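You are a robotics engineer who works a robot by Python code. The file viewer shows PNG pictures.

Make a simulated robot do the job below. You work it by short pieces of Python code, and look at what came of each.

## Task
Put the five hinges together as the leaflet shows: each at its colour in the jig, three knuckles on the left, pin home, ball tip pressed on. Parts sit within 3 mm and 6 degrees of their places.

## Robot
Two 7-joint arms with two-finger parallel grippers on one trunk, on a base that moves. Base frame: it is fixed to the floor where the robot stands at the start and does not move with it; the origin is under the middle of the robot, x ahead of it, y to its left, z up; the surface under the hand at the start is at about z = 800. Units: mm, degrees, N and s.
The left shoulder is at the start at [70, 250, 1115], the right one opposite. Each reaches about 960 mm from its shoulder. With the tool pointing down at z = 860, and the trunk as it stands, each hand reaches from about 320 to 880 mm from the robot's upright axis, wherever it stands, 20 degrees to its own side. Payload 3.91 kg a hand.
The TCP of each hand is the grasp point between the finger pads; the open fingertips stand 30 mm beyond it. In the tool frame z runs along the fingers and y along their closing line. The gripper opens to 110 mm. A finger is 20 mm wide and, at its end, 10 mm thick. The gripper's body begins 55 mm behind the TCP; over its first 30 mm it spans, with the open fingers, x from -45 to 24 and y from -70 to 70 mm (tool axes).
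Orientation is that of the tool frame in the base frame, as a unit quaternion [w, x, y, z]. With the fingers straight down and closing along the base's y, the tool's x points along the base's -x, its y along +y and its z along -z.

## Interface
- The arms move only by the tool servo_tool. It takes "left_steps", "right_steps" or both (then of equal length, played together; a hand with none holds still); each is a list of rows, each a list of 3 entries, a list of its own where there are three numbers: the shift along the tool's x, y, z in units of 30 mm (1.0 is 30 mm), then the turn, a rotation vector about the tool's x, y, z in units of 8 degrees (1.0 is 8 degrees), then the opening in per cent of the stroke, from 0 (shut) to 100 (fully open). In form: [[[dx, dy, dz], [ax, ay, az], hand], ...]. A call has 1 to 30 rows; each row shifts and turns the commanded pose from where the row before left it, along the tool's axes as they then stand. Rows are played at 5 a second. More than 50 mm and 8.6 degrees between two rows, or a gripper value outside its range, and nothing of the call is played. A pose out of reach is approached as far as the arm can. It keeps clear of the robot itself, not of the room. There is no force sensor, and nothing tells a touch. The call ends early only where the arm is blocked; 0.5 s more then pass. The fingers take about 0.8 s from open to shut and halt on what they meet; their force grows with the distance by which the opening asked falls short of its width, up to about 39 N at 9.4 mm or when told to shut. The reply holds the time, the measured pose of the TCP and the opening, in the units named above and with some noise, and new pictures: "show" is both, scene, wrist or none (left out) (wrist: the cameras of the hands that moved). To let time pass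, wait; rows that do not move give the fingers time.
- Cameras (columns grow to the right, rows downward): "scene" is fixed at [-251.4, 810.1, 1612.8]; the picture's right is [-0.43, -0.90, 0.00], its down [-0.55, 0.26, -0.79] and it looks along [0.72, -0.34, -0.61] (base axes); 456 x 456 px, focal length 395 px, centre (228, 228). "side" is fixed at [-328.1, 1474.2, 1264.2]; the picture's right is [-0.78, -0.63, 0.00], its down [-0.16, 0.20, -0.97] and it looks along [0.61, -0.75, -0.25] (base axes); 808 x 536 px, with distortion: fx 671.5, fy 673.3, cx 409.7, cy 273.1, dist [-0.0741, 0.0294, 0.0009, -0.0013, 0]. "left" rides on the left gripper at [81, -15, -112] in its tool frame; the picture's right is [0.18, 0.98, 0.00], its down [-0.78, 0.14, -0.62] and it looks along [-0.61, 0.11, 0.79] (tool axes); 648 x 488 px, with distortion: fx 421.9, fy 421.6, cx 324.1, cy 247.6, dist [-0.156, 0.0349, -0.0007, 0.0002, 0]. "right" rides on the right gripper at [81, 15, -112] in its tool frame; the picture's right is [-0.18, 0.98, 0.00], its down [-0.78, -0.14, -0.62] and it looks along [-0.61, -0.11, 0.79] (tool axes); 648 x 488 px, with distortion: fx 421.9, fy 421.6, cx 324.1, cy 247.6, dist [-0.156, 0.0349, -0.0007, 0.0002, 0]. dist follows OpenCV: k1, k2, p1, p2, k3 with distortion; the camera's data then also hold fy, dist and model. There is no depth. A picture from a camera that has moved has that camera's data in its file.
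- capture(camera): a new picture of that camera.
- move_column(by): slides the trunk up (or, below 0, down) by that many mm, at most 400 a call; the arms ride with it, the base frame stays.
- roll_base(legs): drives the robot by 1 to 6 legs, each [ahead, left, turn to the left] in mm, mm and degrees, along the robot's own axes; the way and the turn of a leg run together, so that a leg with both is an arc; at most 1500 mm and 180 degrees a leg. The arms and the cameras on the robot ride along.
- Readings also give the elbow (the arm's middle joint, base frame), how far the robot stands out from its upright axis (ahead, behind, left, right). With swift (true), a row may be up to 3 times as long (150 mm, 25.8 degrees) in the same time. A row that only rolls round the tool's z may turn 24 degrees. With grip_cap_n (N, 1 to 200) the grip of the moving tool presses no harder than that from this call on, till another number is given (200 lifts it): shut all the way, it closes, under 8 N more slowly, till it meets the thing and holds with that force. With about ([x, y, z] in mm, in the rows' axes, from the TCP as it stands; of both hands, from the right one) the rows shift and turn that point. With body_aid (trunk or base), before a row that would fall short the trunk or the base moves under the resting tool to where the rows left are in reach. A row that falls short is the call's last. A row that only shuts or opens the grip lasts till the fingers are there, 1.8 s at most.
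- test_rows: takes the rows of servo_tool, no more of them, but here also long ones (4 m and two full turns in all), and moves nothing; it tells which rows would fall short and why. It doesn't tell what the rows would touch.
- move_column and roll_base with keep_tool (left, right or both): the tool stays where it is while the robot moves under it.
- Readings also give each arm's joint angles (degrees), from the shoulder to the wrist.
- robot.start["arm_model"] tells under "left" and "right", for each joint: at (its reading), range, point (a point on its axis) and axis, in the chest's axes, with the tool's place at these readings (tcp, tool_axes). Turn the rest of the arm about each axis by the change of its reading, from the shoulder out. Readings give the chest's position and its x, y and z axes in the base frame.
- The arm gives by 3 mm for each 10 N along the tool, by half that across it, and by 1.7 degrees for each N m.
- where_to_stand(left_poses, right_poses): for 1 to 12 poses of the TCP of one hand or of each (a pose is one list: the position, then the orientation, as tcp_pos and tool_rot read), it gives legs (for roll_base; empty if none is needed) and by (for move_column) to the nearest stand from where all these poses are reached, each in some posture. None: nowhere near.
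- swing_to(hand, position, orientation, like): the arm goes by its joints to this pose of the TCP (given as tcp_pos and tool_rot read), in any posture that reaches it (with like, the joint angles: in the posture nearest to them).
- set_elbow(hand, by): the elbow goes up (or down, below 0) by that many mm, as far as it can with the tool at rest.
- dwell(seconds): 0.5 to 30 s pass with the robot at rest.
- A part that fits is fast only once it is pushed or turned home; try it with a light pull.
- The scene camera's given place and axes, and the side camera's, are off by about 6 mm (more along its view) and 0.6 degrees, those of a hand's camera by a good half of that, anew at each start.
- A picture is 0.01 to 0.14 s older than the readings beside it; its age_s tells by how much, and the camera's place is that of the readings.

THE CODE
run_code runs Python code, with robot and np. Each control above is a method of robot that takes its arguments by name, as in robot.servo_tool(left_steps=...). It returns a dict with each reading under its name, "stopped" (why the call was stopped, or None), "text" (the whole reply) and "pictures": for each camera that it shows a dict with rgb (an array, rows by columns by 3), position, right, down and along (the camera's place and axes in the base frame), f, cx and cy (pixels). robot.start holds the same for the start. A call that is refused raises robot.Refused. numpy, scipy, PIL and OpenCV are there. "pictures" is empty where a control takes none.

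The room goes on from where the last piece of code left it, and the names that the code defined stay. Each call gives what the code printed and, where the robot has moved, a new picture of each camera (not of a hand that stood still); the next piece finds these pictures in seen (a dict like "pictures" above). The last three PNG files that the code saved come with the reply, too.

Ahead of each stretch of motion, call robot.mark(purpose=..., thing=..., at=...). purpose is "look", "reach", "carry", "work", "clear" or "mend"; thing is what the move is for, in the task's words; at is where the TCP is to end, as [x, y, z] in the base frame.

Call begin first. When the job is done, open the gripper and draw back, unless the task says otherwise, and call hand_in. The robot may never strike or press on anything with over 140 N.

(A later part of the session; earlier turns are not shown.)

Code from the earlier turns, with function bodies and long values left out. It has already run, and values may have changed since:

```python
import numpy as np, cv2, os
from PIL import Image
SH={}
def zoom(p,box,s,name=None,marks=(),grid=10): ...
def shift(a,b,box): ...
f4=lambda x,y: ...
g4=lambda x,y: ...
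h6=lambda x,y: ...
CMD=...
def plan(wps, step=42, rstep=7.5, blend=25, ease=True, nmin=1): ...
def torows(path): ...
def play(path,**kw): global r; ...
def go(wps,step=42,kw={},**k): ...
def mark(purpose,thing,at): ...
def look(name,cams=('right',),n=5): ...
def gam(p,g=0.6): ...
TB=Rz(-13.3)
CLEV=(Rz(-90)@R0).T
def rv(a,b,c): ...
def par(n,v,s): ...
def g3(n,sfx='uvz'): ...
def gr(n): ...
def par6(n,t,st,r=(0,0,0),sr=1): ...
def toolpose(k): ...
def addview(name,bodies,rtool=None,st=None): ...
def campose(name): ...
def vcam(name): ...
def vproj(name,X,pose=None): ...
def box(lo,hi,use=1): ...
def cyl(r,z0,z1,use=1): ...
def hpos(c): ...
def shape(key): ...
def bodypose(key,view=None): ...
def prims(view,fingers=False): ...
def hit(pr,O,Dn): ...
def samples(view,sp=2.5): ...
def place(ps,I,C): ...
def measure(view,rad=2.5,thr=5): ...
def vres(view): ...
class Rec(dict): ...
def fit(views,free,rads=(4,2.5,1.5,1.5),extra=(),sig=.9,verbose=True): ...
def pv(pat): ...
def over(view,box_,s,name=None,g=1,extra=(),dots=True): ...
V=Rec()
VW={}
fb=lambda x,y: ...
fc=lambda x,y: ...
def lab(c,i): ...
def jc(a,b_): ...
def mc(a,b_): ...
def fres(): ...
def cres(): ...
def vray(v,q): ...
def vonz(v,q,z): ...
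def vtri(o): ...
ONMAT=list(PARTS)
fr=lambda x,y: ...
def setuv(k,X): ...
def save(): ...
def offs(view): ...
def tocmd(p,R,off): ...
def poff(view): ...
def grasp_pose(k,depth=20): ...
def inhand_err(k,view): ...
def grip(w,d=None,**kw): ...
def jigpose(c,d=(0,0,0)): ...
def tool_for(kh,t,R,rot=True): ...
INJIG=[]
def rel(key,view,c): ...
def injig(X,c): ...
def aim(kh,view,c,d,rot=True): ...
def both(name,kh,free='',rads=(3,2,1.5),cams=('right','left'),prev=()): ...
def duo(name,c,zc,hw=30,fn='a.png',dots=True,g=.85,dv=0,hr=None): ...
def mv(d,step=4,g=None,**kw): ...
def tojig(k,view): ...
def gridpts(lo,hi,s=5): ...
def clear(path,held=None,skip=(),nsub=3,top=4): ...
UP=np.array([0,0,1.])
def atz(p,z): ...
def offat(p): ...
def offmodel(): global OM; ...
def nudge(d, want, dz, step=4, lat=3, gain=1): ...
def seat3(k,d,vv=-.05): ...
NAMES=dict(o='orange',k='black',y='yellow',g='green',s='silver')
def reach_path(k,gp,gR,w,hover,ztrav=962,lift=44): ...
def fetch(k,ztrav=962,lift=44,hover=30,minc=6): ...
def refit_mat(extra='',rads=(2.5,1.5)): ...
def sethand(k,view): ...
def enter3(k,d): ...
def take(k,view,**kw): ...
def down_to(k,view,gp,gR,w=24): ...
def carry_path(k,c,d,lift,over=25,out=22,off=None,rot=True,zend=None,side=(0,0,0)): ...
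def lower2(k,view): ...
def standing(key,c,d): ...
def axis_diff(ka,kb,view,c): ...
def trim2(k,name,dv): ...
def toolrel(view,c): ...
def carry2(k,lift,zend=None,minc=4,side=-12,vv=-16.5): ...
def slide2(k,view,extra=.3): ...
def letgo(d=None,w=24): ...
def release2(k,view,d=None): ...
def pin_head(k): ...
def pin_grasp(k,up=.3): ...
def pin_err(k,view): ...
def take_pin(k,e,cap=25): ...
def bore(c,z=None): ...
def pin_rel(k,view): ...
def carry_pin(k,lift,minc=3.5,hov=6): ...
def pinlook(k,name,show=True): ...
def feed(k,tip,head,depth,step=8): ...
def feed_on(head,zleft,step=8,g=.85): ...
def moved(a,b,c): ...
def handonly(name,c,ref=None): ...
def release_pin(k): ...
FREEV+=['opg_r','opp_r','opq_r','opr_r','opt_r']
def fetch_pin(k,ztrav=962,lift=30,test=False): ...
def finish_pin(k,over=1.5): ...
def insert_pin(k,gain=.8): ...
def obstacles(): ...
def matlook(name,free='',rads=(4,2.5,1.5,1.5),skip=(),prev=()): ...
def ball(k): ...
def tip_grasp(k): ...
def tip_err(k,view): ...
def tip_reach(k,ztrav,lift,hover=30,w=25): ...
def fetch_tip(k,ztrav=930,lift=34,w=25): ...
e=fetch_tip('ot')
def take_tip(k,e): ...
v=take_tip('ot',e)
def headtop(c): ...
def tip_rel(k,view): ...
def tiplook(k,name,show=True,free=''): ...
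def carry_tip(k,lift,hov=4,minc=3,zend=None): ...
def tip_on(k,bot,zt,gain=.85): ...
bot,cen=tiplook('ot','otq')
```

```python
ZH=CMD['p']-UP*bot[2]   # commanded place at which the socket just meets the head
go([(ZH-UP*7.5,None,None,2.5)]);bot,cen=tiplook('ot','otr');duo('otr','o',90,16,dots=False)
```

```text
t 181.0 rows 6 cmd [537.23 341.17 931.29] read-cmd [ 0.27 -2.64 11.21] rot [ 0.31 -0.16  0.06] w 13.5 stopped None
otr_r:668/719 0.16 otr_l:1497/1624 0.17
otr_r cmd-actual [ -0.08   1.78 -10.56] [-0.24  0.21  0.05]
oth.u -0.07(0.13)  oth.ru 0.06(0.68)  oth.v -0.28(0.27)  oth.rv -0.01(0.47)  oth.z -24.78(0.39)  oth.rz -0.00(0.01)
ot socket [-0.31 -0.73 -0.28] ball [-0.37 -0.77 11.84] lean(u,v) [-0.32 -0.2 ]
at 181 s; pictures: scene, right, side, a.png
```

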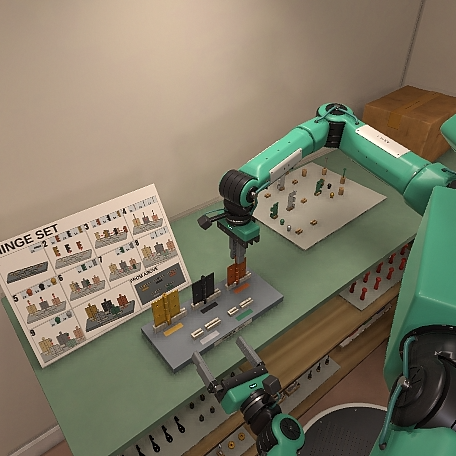

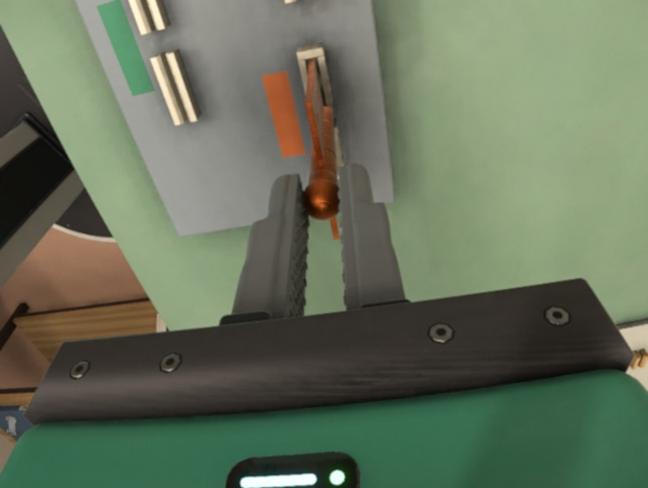

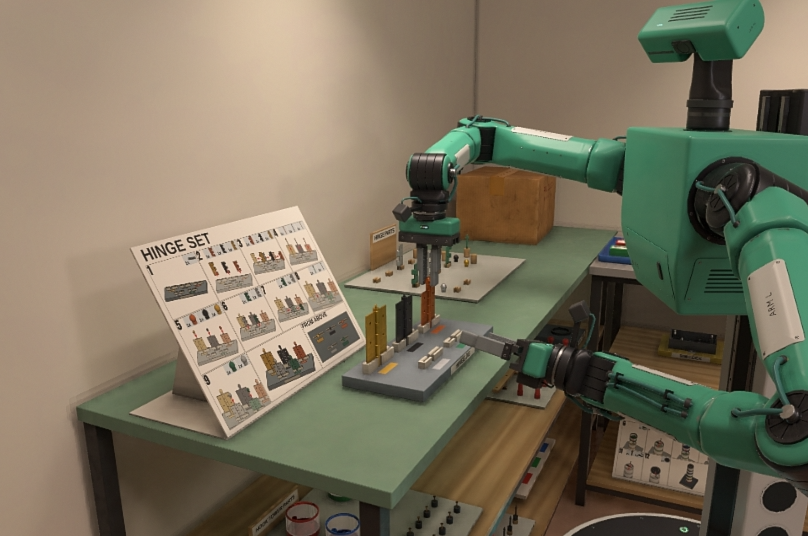

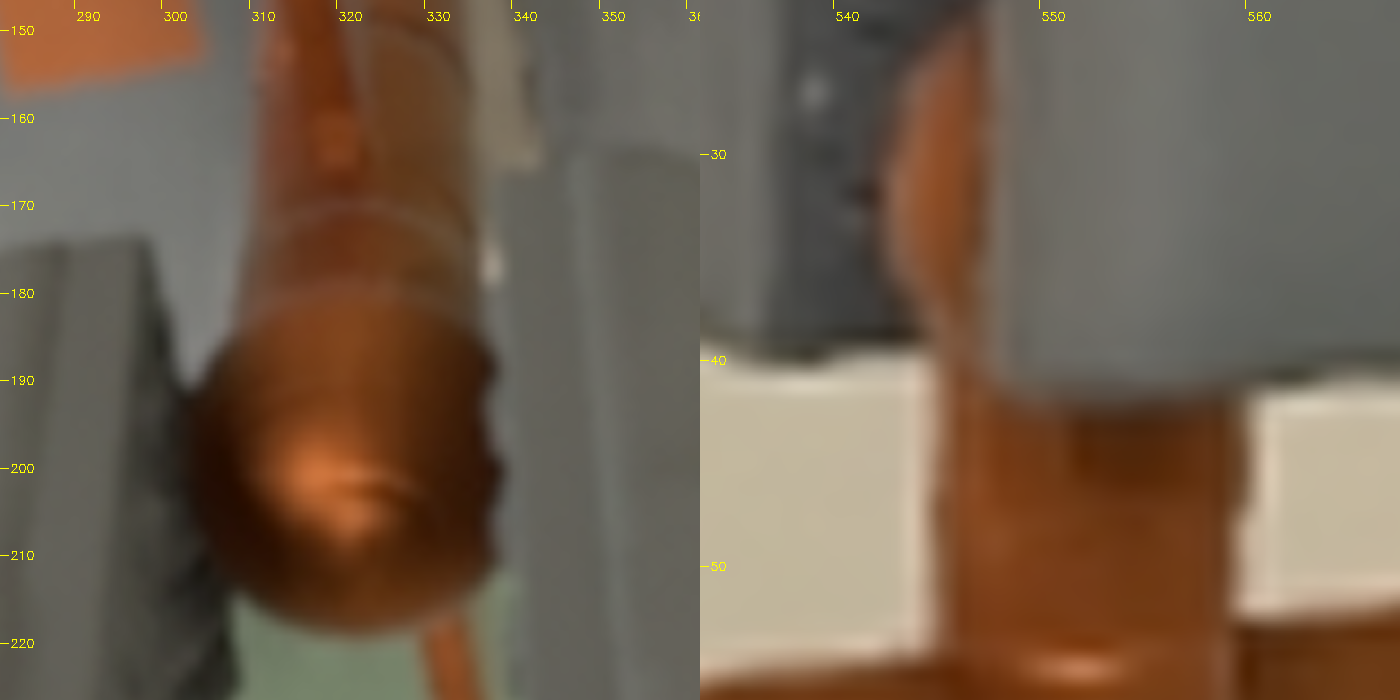

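```python
def pullview(name,c,ref,fn='a.png'):
    q=vproj(ref+'_l',bore(c)+[0,0,6]).round().astype(int)
    Image.fromarray(np.hstack([zoom(gam(SH[n+'_l'],.75),(q[0]-22,q[1]-28,q[0]+22,q[1]+22),14) for n in(ref,name)])).save(fn)
go([(ZH+UP*3.8,None,None,3.5)]);look('ots',('right','left'));handonly('ots','o','otr_r');pullview('ots','o','otr')
```

```text
t 182.2 rows 5 cmd [537.23 341.17 942.59] read-cmd [ 0.68 -0.48  1.91] rot [-0.15  0.05 -0.01] w 13.5 stopped None
ots_r:489/577 0.16
ots_r cmd-actual [-0.44  1.06 -1.24] [ 0.12 -0.05  0.05]
hand moved [0.36 0.72 1.97]
at 182 s; pictures: scene, side, a.png
```

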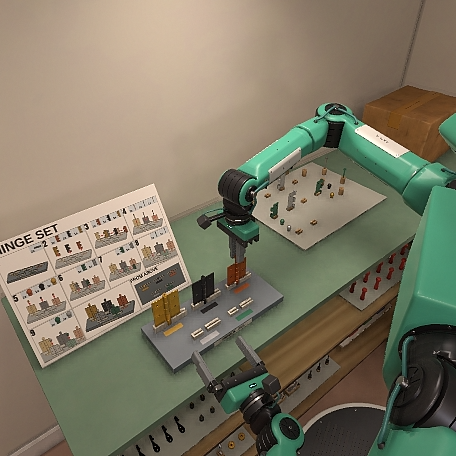

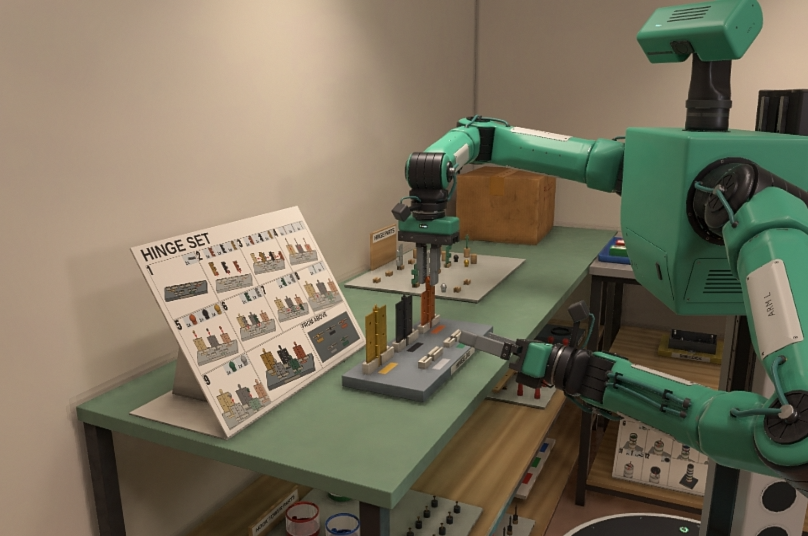

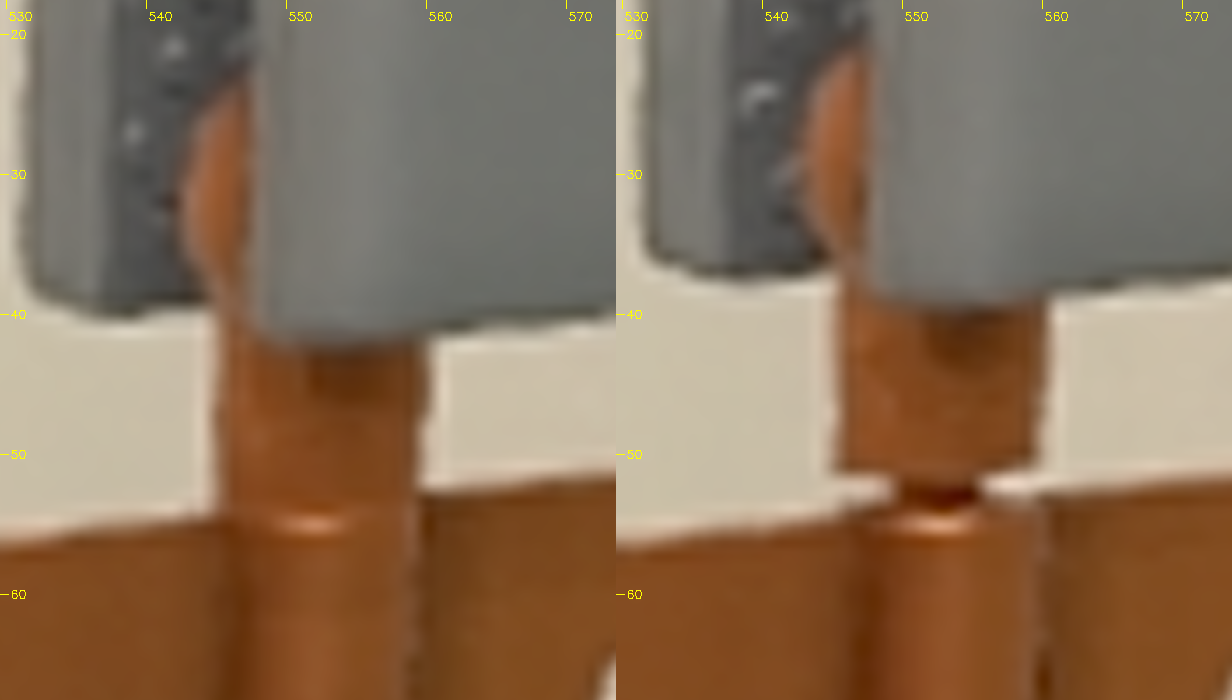

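```python
import inspect
print(CMD, ZH, UP)
print(ONMAT, INJIG)
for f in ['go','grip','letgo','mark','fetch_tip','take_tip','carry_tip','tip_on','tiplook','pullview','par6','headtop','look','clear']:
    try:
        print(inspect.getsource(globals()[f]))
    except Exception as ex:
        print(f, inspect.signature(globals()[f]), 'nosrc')
```

```text
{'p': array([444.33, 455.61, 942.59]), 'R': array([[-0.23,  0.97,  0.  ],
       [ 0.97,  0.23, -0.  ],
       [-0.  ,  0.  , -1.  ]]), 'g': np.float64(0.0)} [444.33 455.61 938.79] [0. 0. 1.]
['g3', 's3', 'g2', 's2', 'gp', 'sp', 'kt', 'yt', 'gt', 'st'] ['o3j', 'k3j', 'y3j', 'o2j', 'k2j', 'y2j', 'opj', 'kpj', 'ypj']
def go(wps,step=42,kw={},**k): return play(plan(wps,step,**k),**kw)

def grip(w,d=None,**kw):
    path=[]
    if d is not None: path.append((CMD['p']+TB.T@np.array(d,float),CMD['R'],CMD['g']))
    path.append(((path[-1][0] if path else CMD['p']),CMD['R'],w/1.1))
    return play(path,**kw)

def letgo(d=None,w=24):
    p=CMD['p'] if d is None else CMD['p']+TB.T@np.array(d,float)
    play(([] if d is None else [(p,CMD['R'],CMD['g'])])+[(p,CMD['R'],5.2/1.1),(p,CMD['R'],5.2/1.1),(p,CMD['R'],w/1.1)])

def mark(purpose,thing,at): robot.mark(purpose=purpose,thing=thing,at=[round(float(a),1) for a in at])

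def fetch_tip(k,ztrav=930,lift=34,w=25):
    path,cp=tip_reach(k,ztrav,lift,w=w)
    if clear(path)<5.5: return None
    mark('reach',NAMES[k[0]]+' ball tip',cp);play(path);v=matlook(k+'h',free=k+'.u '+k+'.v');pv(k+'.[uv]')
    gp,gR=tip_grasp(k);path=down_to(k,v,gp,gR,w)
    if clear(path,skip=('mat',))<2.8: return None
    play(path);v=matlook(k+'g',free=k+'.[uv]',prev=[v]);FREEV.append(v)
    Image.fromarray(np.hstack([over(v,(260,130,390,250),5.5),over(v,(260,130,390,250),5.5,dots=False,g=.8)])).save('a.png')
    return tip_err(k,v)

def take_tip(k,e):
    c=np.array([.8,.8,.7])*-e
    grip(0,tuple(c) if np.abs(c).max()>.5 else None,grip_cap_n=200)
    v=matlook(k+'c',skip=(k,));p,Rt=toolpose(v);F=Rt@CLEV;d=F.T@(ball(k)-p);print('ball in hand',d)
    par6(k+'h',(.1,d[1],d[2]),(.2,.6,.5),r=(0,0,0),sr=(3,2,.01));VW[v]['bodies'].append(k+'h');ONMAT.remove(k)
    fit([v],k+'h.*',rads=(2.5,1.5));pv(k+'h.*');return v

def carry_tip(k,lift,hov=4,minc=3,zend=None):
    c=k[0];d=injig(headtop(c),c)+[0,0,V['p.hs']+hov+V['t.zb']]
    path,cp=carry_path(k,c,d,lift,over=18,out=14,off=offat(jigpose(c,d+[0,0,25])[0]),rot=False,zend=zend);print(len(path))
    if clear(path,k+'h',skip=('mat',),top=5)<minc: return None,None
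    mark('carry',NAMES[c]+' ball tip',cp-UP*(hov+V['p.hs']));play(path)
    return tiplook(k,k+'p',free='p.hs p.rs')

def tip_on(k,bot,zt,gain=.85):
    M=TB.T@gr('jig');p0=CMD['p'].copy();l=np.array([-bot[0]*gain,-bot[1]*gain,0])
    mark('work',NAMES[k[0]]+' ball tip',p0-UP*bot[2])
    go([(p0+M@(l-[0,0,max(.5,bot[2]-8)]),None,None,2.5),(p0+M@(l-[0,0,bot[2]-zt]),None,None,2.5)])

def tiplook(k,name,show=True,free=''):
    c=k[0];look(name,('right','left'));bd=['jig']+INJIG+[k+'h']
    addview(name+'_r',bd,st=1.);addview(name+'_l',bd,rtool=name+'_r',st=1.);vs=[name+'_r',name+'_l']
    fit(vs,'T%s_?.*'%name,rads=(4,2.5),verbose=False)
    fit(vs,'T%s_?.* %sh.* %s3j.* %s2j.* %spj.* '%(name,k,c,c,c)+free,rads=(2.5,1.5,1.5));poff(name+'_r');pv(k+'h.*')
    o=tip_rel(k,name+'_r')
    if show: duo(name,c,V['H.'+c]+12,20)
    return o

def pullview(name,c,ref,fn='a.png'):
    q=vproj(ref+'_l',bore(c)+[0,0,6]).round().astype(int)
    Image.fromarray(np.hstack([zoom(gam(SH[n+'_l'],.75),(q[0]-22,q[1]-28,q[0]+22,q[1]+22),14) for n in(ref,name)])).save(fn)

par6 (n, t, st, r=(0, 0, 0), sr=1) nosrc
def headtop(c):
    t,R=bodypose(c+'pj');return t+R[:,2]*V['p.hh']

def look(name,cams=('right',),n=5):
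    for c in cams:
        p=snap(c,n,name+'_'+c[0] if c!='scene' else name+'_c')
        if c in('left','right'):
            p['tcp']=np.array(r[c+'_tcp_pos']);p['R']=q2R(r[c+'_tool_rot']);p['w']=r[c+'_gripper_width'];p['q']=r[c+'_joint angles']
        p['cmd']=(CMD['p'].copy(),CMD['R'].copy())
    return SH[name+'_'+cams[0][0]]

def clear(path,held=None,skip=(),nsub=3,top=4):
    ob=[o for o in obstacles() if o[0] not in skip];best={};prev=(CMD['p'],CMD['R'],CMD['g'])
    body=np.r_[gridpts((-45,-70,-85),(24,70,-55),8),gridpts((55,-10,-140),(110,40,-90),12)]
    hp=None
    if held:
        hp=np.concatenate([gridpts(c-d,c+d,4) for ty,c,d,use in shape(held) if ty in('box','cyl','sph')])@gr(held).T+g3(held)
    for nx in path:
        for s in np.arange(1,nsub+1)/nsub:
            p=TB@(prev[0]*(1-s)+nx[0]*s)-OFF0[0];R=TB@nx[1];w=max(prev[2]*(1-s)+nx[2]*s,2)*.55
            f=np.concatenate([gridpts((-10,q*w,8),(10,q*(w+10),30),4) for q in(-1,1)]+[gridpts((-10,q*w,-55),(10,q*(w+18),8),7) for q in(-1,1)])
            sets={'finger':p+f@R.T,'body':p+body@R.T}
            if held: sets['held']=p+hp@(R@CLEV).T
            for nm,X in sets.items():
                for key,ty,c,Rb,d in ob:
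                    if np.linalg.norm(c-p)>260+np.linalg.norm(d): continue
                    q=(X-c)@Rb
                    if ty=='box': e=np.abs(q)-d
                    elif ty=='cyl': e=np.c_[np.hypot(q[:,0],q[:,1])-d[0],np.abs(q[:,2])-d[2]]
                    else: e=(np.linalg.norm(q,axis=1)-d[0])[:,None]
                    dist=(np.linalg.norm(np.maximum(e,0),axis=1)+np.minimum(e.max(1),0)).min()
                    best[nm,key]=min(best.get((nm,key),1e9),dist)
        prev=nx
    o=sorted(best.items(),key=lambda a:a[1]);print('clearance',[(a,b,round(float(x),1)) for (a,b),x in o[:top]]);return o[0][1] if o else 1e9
at 182 s; pictures: none, as the robot has not moved
```

```python
def tip_home(k):
    c=k[0]
    mark('work',NAMES[c]+' ball tip',ZH-UP*1.5);go([(ZH-UP*1.5,None,None,3)])
    mark('clear',NAMES[c]+' ball tip',ZH-UP*1.5);grip(26)
    look(k+'t',('right','left'))
    par6(k+'j',headtop(c)+[0,0,V['t.zb']],(.3,.3,.5))
tip_home('ot')
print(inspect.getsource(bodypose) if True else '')
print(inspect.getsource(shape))
pullview('ott','o','otr')
```

```text
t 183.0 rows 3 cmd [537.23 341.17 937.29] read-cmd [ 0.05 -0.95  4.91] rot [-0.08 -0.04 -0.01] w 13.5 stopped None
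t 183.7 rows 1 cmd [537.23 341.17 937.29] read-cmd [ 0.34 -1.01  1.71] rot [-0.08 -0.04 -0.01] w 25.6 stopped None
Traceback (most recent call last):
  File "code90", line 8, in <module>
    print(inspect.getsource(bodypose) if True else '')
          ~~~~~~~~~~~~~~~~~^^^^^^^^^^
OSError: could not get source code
at 184 s; pictures: scene, right, side
```

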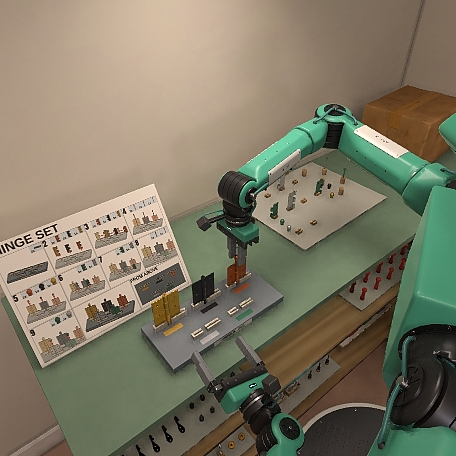

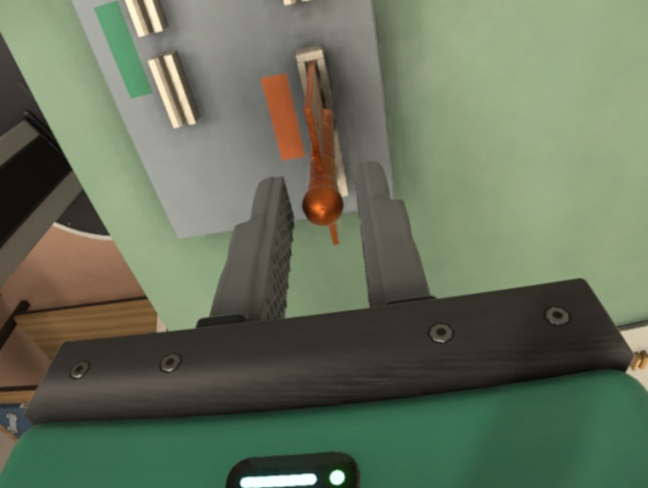

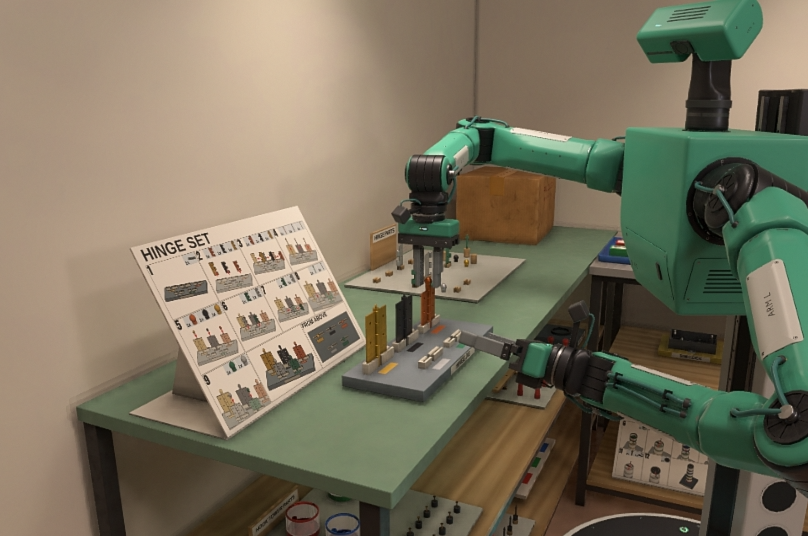

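```python
src={}
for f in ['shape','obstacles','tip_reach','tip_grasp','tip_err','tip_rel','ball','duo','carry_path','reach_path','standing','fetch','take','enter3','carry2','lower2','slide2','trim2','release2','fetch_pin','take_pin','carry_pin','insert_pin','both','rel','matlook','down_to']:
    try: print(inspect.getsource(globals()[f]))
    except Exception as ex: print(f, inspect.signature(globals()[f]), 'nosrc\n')
pullview('ott','o','otr')
```

```text
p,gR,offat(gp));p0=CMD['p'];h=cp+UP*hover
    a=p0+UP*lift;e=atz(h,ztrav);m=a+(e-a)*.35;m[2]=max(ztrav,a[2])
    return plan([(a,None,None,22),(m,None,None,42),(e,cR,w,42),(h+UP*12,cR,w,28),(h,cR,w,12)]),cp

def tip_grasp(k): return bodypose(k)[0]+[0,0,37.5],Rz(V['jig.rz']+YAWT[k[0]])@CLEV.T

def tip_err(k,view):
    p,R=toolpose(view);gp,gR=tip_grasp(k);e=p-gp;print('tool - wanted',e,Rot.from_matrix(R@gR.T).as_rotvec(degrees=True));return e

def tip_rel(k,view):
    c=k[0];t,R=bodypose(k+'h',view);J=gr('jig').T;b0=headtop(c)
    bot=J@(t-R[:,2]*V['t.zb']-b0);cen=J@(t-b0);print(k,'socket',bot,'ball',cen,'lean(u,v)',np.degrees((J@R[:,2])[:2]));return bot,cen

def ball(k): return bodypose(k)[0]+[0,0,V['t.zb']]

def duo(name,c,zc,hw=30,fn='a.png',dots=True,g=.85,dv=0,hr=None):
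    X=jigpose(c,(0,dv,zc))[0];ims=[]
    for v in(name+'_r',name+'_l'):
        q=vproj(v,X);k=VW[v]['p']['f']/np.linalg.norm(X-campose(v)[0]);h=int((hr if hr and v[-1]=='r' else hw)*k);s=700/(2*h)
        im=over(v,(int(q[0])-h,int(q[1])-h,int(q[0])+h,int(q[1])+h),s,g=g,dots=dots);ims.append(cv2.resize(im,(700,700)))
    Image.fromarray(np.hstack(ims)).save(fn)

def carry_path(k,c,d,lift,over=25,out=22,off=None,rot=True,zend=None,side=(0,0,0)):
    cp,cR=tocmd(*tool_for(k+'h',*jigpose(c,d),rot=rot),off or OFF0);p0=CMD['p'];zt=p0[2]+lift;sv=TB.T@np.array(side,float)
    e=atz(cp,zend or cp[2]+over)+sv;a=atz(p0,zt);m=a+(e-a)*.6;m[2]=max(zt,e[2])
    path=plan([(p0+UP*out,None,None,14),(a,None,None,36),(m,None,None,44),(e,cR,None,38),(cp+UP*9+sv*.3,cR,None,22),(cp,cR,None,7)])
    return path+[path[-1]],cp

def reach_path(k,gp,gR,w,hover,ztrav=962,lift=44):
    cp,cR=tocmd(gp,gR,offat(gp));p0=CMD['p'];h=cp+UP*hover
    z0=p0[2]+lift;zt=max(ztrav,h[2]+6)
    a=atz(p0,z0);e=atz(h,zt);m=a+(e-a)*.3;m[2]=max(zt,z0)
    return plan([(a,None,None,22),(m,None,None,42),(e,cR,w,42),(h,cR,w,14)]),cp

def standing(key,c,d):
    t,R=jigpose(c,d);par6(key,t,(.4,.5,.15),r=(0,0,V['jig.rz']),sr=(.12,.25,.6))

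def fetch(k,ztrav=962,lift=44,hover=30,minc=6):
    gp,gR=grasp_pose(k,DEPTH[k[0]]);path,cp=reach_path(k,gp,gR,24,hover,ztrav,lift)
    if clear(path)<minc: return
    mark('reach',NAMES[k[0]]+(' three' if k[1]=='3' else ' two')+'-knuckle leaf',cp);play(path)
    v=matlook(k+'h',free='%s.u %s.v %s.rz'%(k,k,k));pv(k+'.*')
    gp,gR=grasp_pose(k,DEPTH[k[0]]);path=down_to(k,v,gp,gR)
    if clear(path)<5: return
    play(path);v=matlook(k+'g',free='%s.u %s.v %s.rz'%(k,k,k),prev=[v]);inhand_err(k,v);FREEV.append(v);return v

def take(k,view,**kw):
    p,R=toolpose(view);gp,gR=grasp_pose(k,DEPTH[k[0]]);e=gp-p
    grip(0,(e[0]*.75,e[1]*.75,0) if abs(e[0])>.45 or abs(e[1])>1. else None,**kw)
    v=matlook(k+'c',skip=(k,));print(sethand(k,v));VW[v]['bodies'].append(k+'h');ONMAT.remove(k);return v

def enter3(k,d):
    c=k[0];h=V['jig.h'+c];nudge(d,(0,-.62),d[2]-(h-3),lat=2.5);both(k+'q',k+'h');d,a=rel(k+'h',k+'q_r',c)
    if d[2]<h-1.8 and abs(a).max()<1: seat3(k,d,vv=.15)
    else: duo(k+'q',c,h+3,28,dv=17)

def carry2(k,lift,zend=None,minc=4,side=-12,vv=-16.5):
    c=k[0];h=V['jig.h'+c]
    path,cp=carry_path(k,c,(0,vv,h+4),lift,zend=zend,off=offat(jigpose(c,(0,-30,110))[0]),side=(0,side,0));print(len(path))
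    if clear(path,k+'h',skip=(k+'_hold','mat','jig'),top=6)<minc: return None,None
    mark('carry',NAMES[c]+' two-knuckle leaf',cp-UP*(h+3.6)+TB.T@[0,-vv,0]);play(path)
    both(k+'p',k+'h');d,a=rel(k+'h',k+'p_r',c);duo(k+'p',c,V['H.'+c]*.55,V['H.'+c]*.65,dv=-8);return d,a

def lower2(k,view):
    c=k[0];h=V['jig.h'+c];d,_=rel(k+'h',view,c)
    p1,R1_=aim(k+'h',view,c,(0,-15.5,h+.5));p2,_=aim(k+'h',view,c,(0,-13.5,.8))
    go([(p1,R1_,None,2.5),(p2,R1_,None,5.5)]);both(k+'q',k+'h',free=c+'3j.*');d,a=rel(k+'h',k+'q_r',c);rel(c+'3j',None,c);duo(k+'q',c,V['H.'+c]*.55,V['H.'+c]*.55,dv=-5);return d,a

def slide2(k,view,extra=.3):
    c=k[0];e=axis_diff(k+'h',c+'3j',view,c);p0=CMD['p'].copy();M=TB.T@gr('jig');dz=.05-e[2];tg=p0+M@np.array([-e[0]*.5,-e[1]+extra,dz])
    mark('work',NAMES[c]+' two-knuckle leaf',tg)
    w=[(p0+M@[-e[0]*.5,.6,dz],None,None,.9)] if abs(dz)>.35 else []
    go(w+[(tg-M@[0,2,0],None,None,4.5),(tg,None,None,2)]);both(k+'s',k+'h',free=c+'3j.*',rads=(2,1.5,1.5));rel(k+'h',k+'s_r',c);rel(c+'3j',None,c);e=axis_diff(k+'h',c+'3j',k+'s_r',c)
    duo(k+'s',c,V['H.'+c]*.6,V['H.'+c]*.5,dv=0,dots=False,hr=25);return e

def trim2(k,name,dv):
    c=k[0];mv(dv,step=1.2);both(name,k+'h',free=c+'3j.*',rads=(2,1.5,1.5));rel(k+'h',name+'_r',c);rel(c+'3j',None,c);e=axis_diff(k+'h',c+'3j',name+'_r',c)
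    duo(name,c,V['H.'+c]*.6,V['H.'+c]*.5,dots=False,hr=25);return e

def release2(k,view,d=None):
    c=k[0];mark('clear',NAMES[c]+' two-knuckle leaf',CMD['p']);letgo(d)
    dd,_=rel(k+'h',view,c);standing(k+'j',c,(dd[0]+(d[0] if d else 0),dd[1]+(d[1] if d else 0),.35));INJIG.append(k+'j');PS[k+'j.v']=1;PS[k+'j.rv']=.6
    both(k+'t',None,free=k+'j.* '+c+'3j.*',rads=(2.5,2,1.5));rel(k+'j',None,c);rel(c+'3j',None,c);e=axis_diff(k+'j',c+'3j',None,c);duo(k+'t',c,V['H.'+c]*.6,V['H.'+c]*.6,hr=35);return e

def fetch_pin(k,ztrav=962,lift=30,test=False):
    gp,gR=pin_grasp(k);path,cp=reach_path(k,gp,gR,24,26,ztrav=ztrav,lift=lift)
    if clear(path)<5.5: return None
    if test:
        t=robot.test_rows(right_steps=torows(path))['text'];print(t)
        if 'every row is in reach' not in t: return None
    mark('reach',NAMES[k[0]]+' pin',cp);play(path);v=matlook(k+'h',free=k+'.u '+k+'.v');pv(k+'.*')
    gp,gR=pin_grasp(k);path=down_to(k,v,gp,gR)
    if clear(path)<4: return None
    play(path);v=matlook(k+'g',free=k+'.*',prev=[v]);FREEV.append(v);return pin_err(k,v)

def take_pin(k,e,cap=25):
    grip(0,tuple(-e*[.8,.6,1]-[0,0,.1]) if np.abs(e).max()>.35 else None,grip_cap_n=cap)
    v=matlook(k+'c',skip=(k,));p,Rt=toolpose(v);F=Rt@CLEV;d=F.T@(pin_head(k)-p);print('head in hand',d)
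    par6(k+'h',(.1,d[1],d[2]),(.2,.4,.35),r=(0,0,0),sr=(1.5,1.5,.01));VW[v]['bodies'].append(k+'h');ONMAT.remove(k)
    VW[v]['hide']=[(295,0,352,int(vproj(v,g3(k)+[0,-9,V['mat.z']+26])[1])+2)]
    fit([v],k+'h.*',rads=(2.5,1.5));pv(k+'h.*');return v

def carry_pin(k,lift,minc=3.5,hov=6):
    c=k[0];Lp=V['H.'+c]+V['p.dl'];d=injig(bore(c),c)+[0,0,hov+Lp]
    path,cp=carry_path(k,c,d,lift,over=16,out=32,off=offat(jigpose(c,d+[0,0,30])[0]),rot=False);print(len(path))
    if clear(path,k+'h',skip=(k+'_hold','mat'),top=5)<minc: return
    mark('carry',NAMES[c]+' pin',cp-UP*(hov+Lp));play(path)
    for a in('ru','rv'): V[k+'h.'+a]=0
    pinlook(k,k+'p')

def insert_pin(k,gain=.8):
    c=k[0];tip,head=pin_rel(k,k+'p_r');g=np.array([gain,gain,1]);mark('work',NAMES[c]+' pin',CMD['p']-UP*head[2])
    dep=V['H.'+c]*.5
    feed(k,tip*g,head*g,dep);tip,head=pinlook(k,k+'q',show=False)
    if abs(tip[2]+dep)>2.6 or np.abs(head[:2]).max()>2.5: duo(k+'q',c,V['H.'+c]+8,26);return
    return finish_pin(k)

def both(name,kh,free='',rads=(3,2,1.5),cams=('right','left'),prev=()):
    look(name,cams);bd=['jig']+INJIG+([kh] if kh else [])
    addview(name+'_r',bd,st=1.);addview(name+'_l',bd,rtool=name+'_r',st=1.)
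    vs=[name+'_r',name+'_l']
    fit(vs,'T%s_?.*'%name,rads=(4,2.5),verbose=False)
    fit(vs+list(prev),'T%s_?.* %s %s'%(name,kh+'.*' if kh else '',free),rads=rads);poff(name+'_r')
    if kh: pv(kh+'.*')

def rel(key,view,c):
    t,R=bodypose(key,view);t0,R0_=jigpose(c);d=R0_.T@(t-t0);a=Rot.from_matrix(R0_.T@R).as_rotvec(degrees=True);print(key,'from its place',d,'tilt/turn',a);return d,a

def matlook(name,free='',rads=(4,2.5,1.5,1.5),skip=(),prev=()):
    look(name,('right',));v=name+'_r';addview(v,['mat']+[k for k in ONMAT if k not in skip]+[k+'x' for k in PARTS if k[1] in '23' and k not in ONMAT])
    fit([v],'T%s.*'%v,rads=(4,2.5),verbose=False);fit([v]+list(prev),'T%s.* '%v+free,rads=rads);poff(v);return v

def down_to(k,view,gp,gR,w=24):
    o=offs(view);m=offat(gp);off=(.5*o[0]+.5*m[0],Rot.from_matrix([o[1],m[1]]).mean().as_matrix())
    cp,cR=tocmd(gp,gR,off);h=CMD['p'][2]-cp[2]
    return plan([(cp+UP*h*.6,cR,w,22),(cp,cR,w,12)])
at 184 s; pictures: a.png
```

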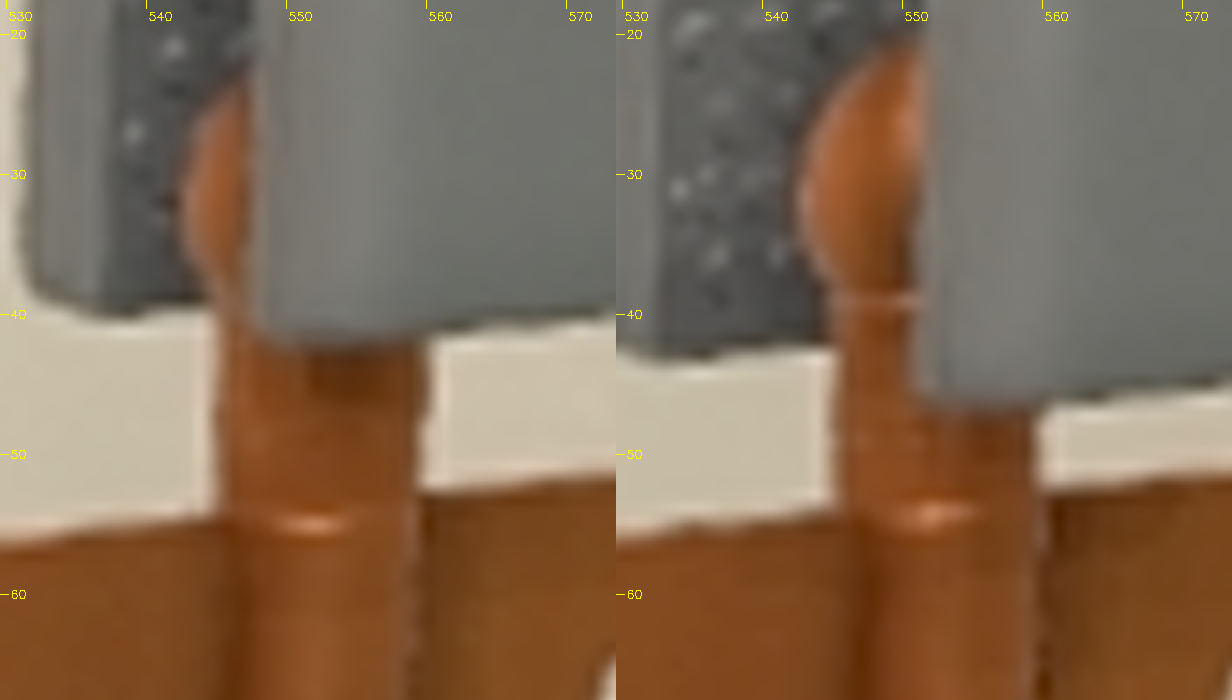

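```python
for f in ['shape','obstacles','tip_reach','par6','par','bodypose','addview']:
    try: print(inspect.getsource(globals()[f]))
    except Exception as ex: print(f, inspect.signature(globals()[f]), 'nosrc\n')
print([ (k,V[k]) for k in V if k.startswith('otj') or k.startswith('t.') or k.startswith('opj') or k.startswith('oth')])
print(shape('oth'))
```

```text
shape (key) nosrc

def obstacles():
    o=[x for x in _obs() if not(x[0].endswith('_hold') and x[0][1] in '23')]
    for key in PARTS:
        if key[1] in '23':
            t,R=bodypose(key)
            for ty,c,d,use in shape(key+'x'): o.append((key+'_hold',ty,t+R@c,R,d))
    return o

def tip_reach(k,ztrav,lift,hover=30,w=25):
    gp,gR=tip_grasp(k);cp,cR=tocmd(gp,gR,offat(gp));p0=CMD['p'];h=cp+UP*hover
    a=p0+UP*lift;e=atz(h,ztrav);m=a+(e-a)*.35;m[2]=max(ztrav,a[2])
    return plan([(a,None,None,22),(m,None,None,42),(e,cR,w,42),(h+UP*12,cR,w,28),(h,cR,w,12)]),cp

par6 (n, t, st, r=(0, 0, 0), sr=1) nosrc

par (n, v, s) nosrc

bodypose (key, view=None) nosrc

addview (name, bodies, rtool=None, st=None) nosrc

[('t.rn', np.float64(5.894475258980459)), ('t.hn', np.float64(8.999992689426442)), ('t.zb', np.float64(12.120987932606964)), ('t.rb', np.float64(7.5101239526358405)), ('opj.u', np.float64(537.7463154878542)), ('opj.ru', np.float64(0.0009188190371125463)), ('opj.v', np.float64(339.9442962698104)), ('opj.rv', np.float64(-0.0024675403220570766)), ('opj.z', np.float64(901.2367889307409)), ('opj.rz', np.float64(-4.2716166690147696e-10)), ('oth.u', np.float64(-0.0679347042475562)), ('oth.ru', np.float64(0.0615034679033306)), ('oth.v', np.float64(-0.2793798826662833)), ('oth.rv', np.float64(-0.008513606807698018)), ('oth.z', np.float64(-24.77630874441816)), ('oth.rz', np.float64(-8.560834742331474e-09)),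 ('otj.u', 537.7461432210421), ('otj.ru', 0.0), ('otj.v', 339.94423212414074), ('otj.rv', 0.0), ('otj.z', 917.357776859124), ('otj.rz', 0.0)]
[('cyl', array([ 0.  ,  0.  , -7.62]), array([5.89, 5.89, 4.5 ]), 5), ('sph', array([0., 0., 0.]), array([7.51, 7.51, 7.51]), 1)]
at 184 s; pictures: none, as the robot has not moved
```

```python
print(shape('otj'));print(shape('ot'))
if 'otj' not in INJIG: INJIG.append('otj')
for lift,zt in((26,940),(30,950),(34,930)):
    path,cp=tip_reach('kt',zt,lift);print(lift,zt,len(path),TB@cp);clear(path,top=6)
```

```text
[('cyl', array([ 0.  ,  0.  , -7.62]), array([5.89, 5.89, 4.5 ]), 5), ('sph', array([0., 0., 0.]), array([7.51, 7.51, 7.51]), 1)]
[('cyl', array([0. , 0. , 4.5]), array([5.89, 5.89, 4.5 ]), 5), ('sph', array([ 0.  ,  0.  , 12.12]), array([7.51, 7.51, 7.51]), 1)]
26 940 21 [ 715.27 -265.15  845.43]
clearance [('finger', 'otj', 4.8), ('finger', 'opj', 10.2), ('finger', 'o3j', 13.2), ('finger', 'yp_hold', 14.7), ('finger', 'o2j', 15.7), ('finger', 'kt', 21.9)]
30 950 21 [ 715.27 -265.15  845.43]
clearance [('finger', 'otj', 4.8), ('finger', 'opj', 10.3), ('finger', 'o3j', 13.4), ('finger', 'yp_hold', 14.7), ('finger', 'o2j', 15.9), ('finger', 'kt', 21.9)]
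34 930 21 [ 715.27 -265.15  845.43]
clearance [('finger', 'otj', 4.7), ('finger', 'opj', 10.3), ('finger', 'o3j', 13.3), ('finger', 'yp_hold', 14.7), ('finger', 'o2j', 15.8), ('finger', 'kt', 21.9)]
at 184 s; pictures: none, as the robot has not moved
```

```python
def fetch_tip(k,ztrav=930,lift=34,w=25,minc=4.2):
    path,cp=tip_reach(k,ztrav,lift,w=w)
    if clear(path)<minc: return None
    mark('reach',NAMES[k[0]]+' ball tip',cp);play(path);v=matlook(k+'h',free=k+'.u '+k+'.v');pv(k+'.[uv]')
    gp,gR=tip_grasp(k);path=down_to(k,v,gp,gR,w)
    if clear(path,skip=('mat',))<2.8: return None
    play(path);v=matlook(k+'g',free=k+'.[uv]',prev=[v]);FREEV.append(v)
    Image.fromarray(np.hstack([over(v,(260,130,390,250),5.5),over(v,(260,130,390,250),5.5,dots=False,g=.8)])).save('a.png')
    return tip_err(k,v)
e=fetch_tip('kt',ztrav=935,lift=32)
```

```text
clearance [('finger', 'otj', 4.7), ('finger', 'opj', 10.3), ('finger', 'o3j', 13.3), ('finger', 'yp_hold', 14.7)]
t 189.0 rows 21 cmd [ 715.27 -265.15  875.43] read-cmd [ 1.45 -2.61  0.67] rot [0.01 0.32 0.34] w 25.6 stopped None
kth_r:496/583 0.25
kth_r cmd-actual [-1.    2.75 -0.46] [ 0.06 -0.21 -0.27]
kt.u 715.94(0.12)  kt.v -265.80(0.10)
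clearance [('finger', 'kt', 3.6), ('finger', 'yp_hold', 4.1), ('finger', 'op_hold', 15.4), ('finger', 'yt', 28.8)]
t 190.0 rows 4 cmd [ 714.99 -264.21  845.28] read-cmd [ 2.01 -0.64  0.22] rot [ 0.32  0.04 -0.09] w 25.6 stopped None
ktg_r:524/561 0.33 kth_r:496/583 0.26
ktg_r cmd-actual [-0.72  1.38  0.23] [-0.23 -0.07  0.1 ]
tool - wanted [-0.17  0.22 -0.54] [ 0.21 -0.09 -0.29]
at 190 s; pictures: scene, right, side, a.png
```

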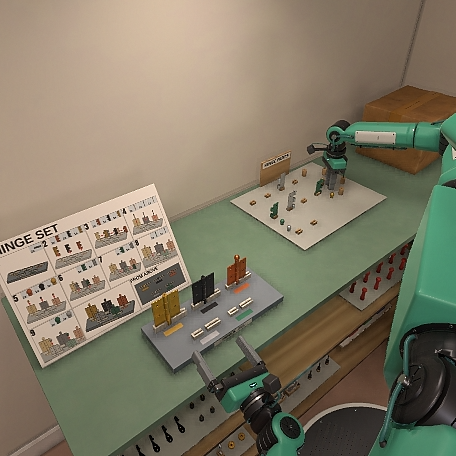

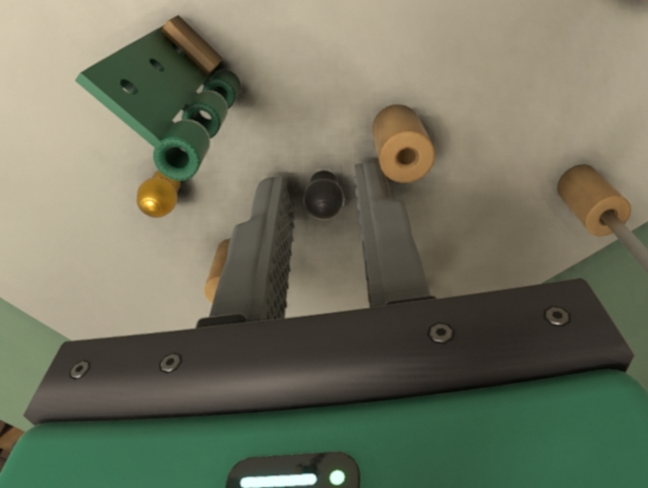

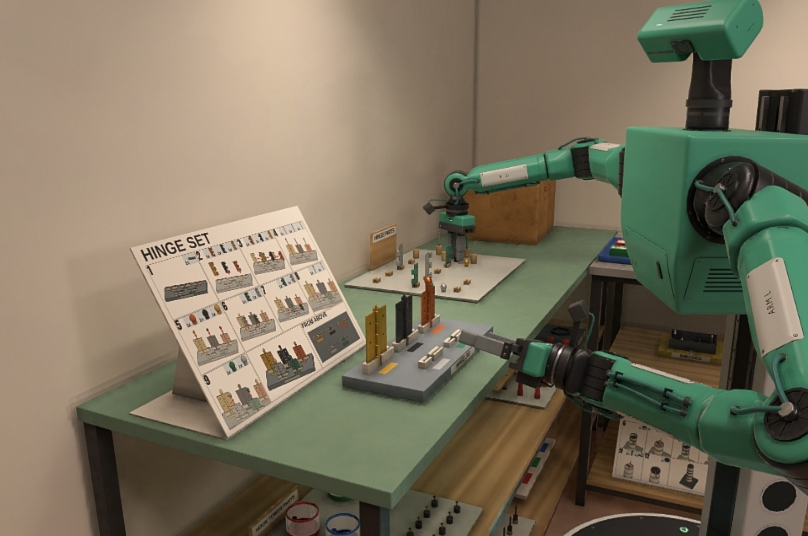

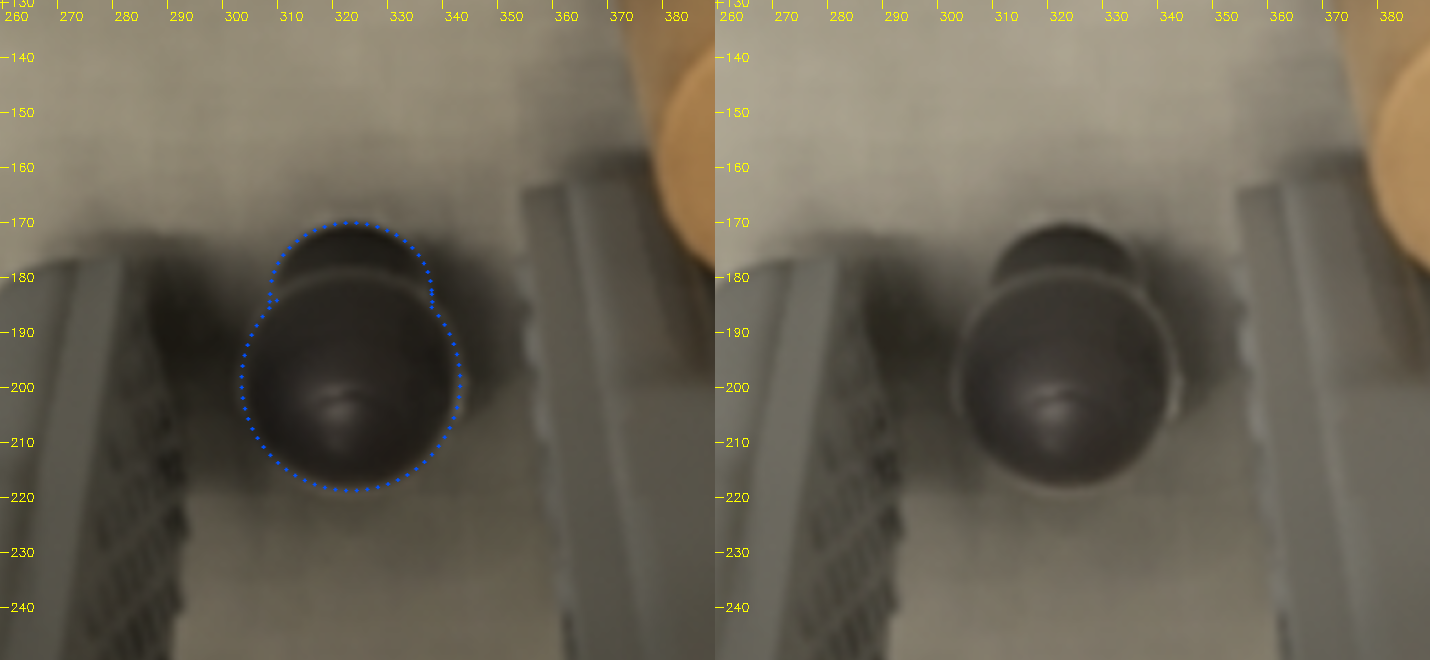

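```python
v=take_tip('kt',e)
par('kth.ru',0,.7);par('kth.rv',0,.5)
Image.fromarray(np.hstack([over(v,(260,130,390,250),5.5),over(v,(260,130,390,250),5.5,dots=False,g=.8)])).save('a.png')
k='kt';c='k';d=injig(headtop(c),c)+[0,0,V['p.hs']+4+V['t.zb']]
for lift,zend in((92,None),(100,985),(110,985)):
    path,cp=carry_path(k,c,d,lift,over=18,out=14,off=offat(jigpose(c,d+[0,0,25])[0]),rot=False,zend=zend);print(len(path),TB@cp)
    clear(path,k+'h',skip=('mat',),top=7)
```

```text
t 190.6 rows 1 cmd [ 714.99 -264.21  845.28] read-cmd [ 2.47 -0.44 -0.08] rot [ 0.32  0.04 -0.09] w 13.3 stopped None
ktc_r:460/491 0.28
ktc_r cmd-actual [-1.24  1.14  0.87] [-0.24 -0.08  0.1 ]
ball in hand [ -0.06  -0.67 -24.2 ]
ktc_r:497/530 0.26
kth.u 0.10(0.15)  kth.ru -2.35(1.09)  kth.v -0.43(0.30)  kth.rv 0.62(1.30)  kth.z -24.38(0.43)  kth.rz -0.00(0.01)
25 [537.39 451.83 959.63]
clearance [('held', 'kpj', 3.6), ('finger', 'kpj', 10.1), ('finger', 'yp_hold', 11.3), ('held', 'k3j', 13.5), ('held', 'k2j', 13.6), ('held', 'yp_hold', 18.3), ('finger', 'k3j', 20.0)]
26 [537.39 451.83 959.63]
clearance [('held', 'kpj', 3.6), ('finger', 'kpj', 10.1), ('finger', 'yp_hold', 11.2), ('held', 'k3j', 13.5), ('held', 'k2j', 13.6), ('held', 'yp_hold', 18.3), ('finger', 'k3j', 20.0)]
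26 [537.39 451.83 959.63]
clearance [('held', 'kpj', 3.6), ('finger', 'kpj', 10.1), ('finger', 'yp_hold', 11.2), ('held', 'k3j', 13.5), ('held', 'k2j', 13.6), ('held', 'yp_hold', 18.3), ('finger', 'k3j', 20.0)]
at 191 s; pictures: scene, right, side, a.png
```

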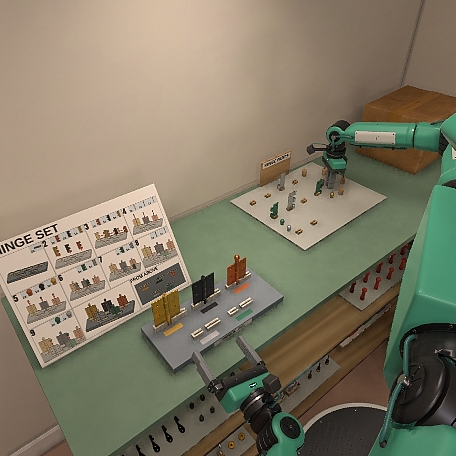

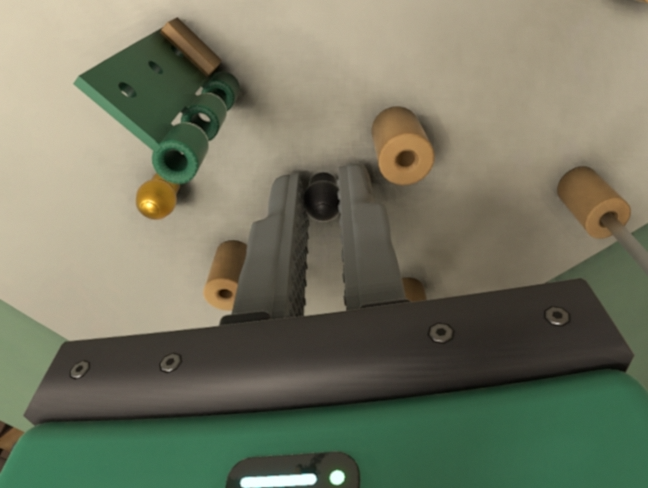

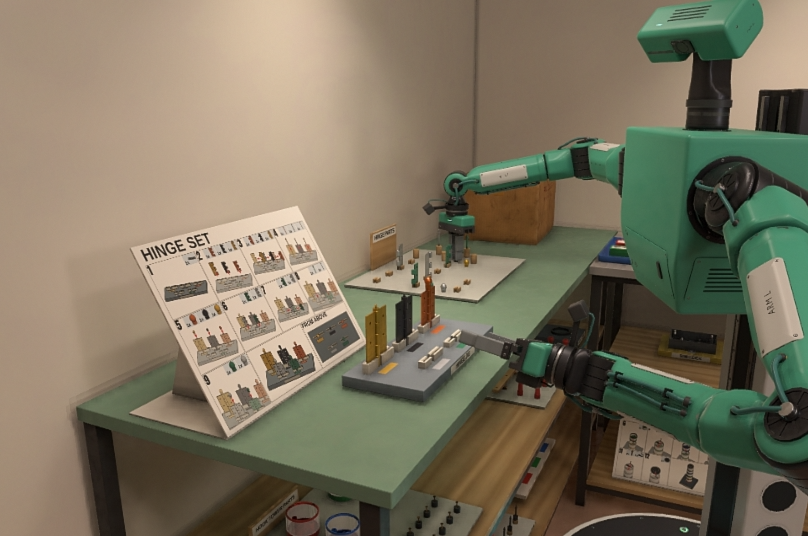

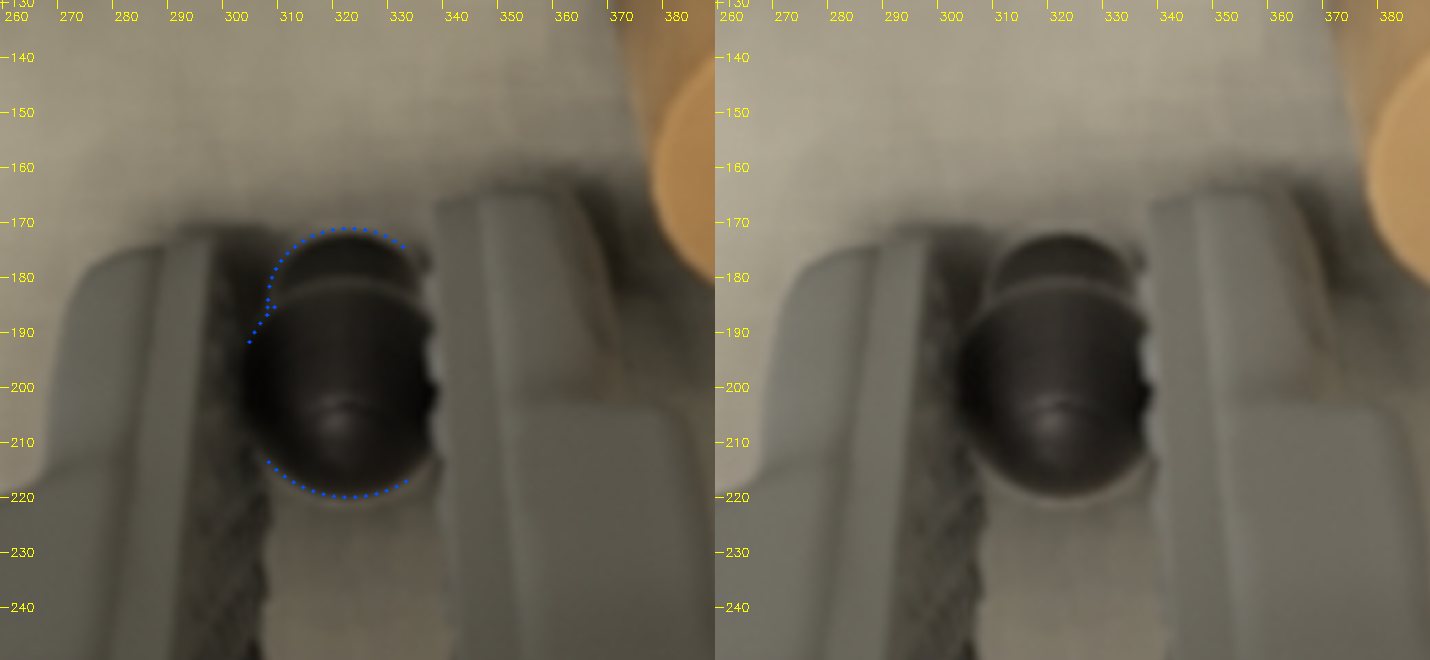

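```python
bot,cen=carry_tip('kt',96)
```

```text
25
clearance [('held', 'kpj', 3.6), ('finger', 'kpj', 10.1), ('finger', 'yp_hold', 11.3), ('held', 'k3j', 13.5), ('held', 'k2j', 13.6)]
t 196.5 rows 25 cmd [537.39 451.83 959.63] read-cmd [ 0.85 -1.48  1.67] rot [ 0.28  0.25 -0.17] w 13.3 stopped None
ktp_r:865/941 0.17 ktp_l:1497/1662 0.17
ktp_r cmd-actual [-1.44  1.28 -1.92] [-0.17 -0.24  0.13]
kth.u 0.04(0.12)  kth.ru 0.26(0.62)  kth.v -0.27(0.18)  kth.rv -0.05(0.47)  kth.z -24.12(0.24)  kth.rz -0.00(0.01)
kt socket [ 1.67 -0.    9.96] ball [ 1.69 -0.07 22.08] lean(u,v) [ 0.1  -0.32]
at 197 s; pictures: scene, right, side, a.png
```

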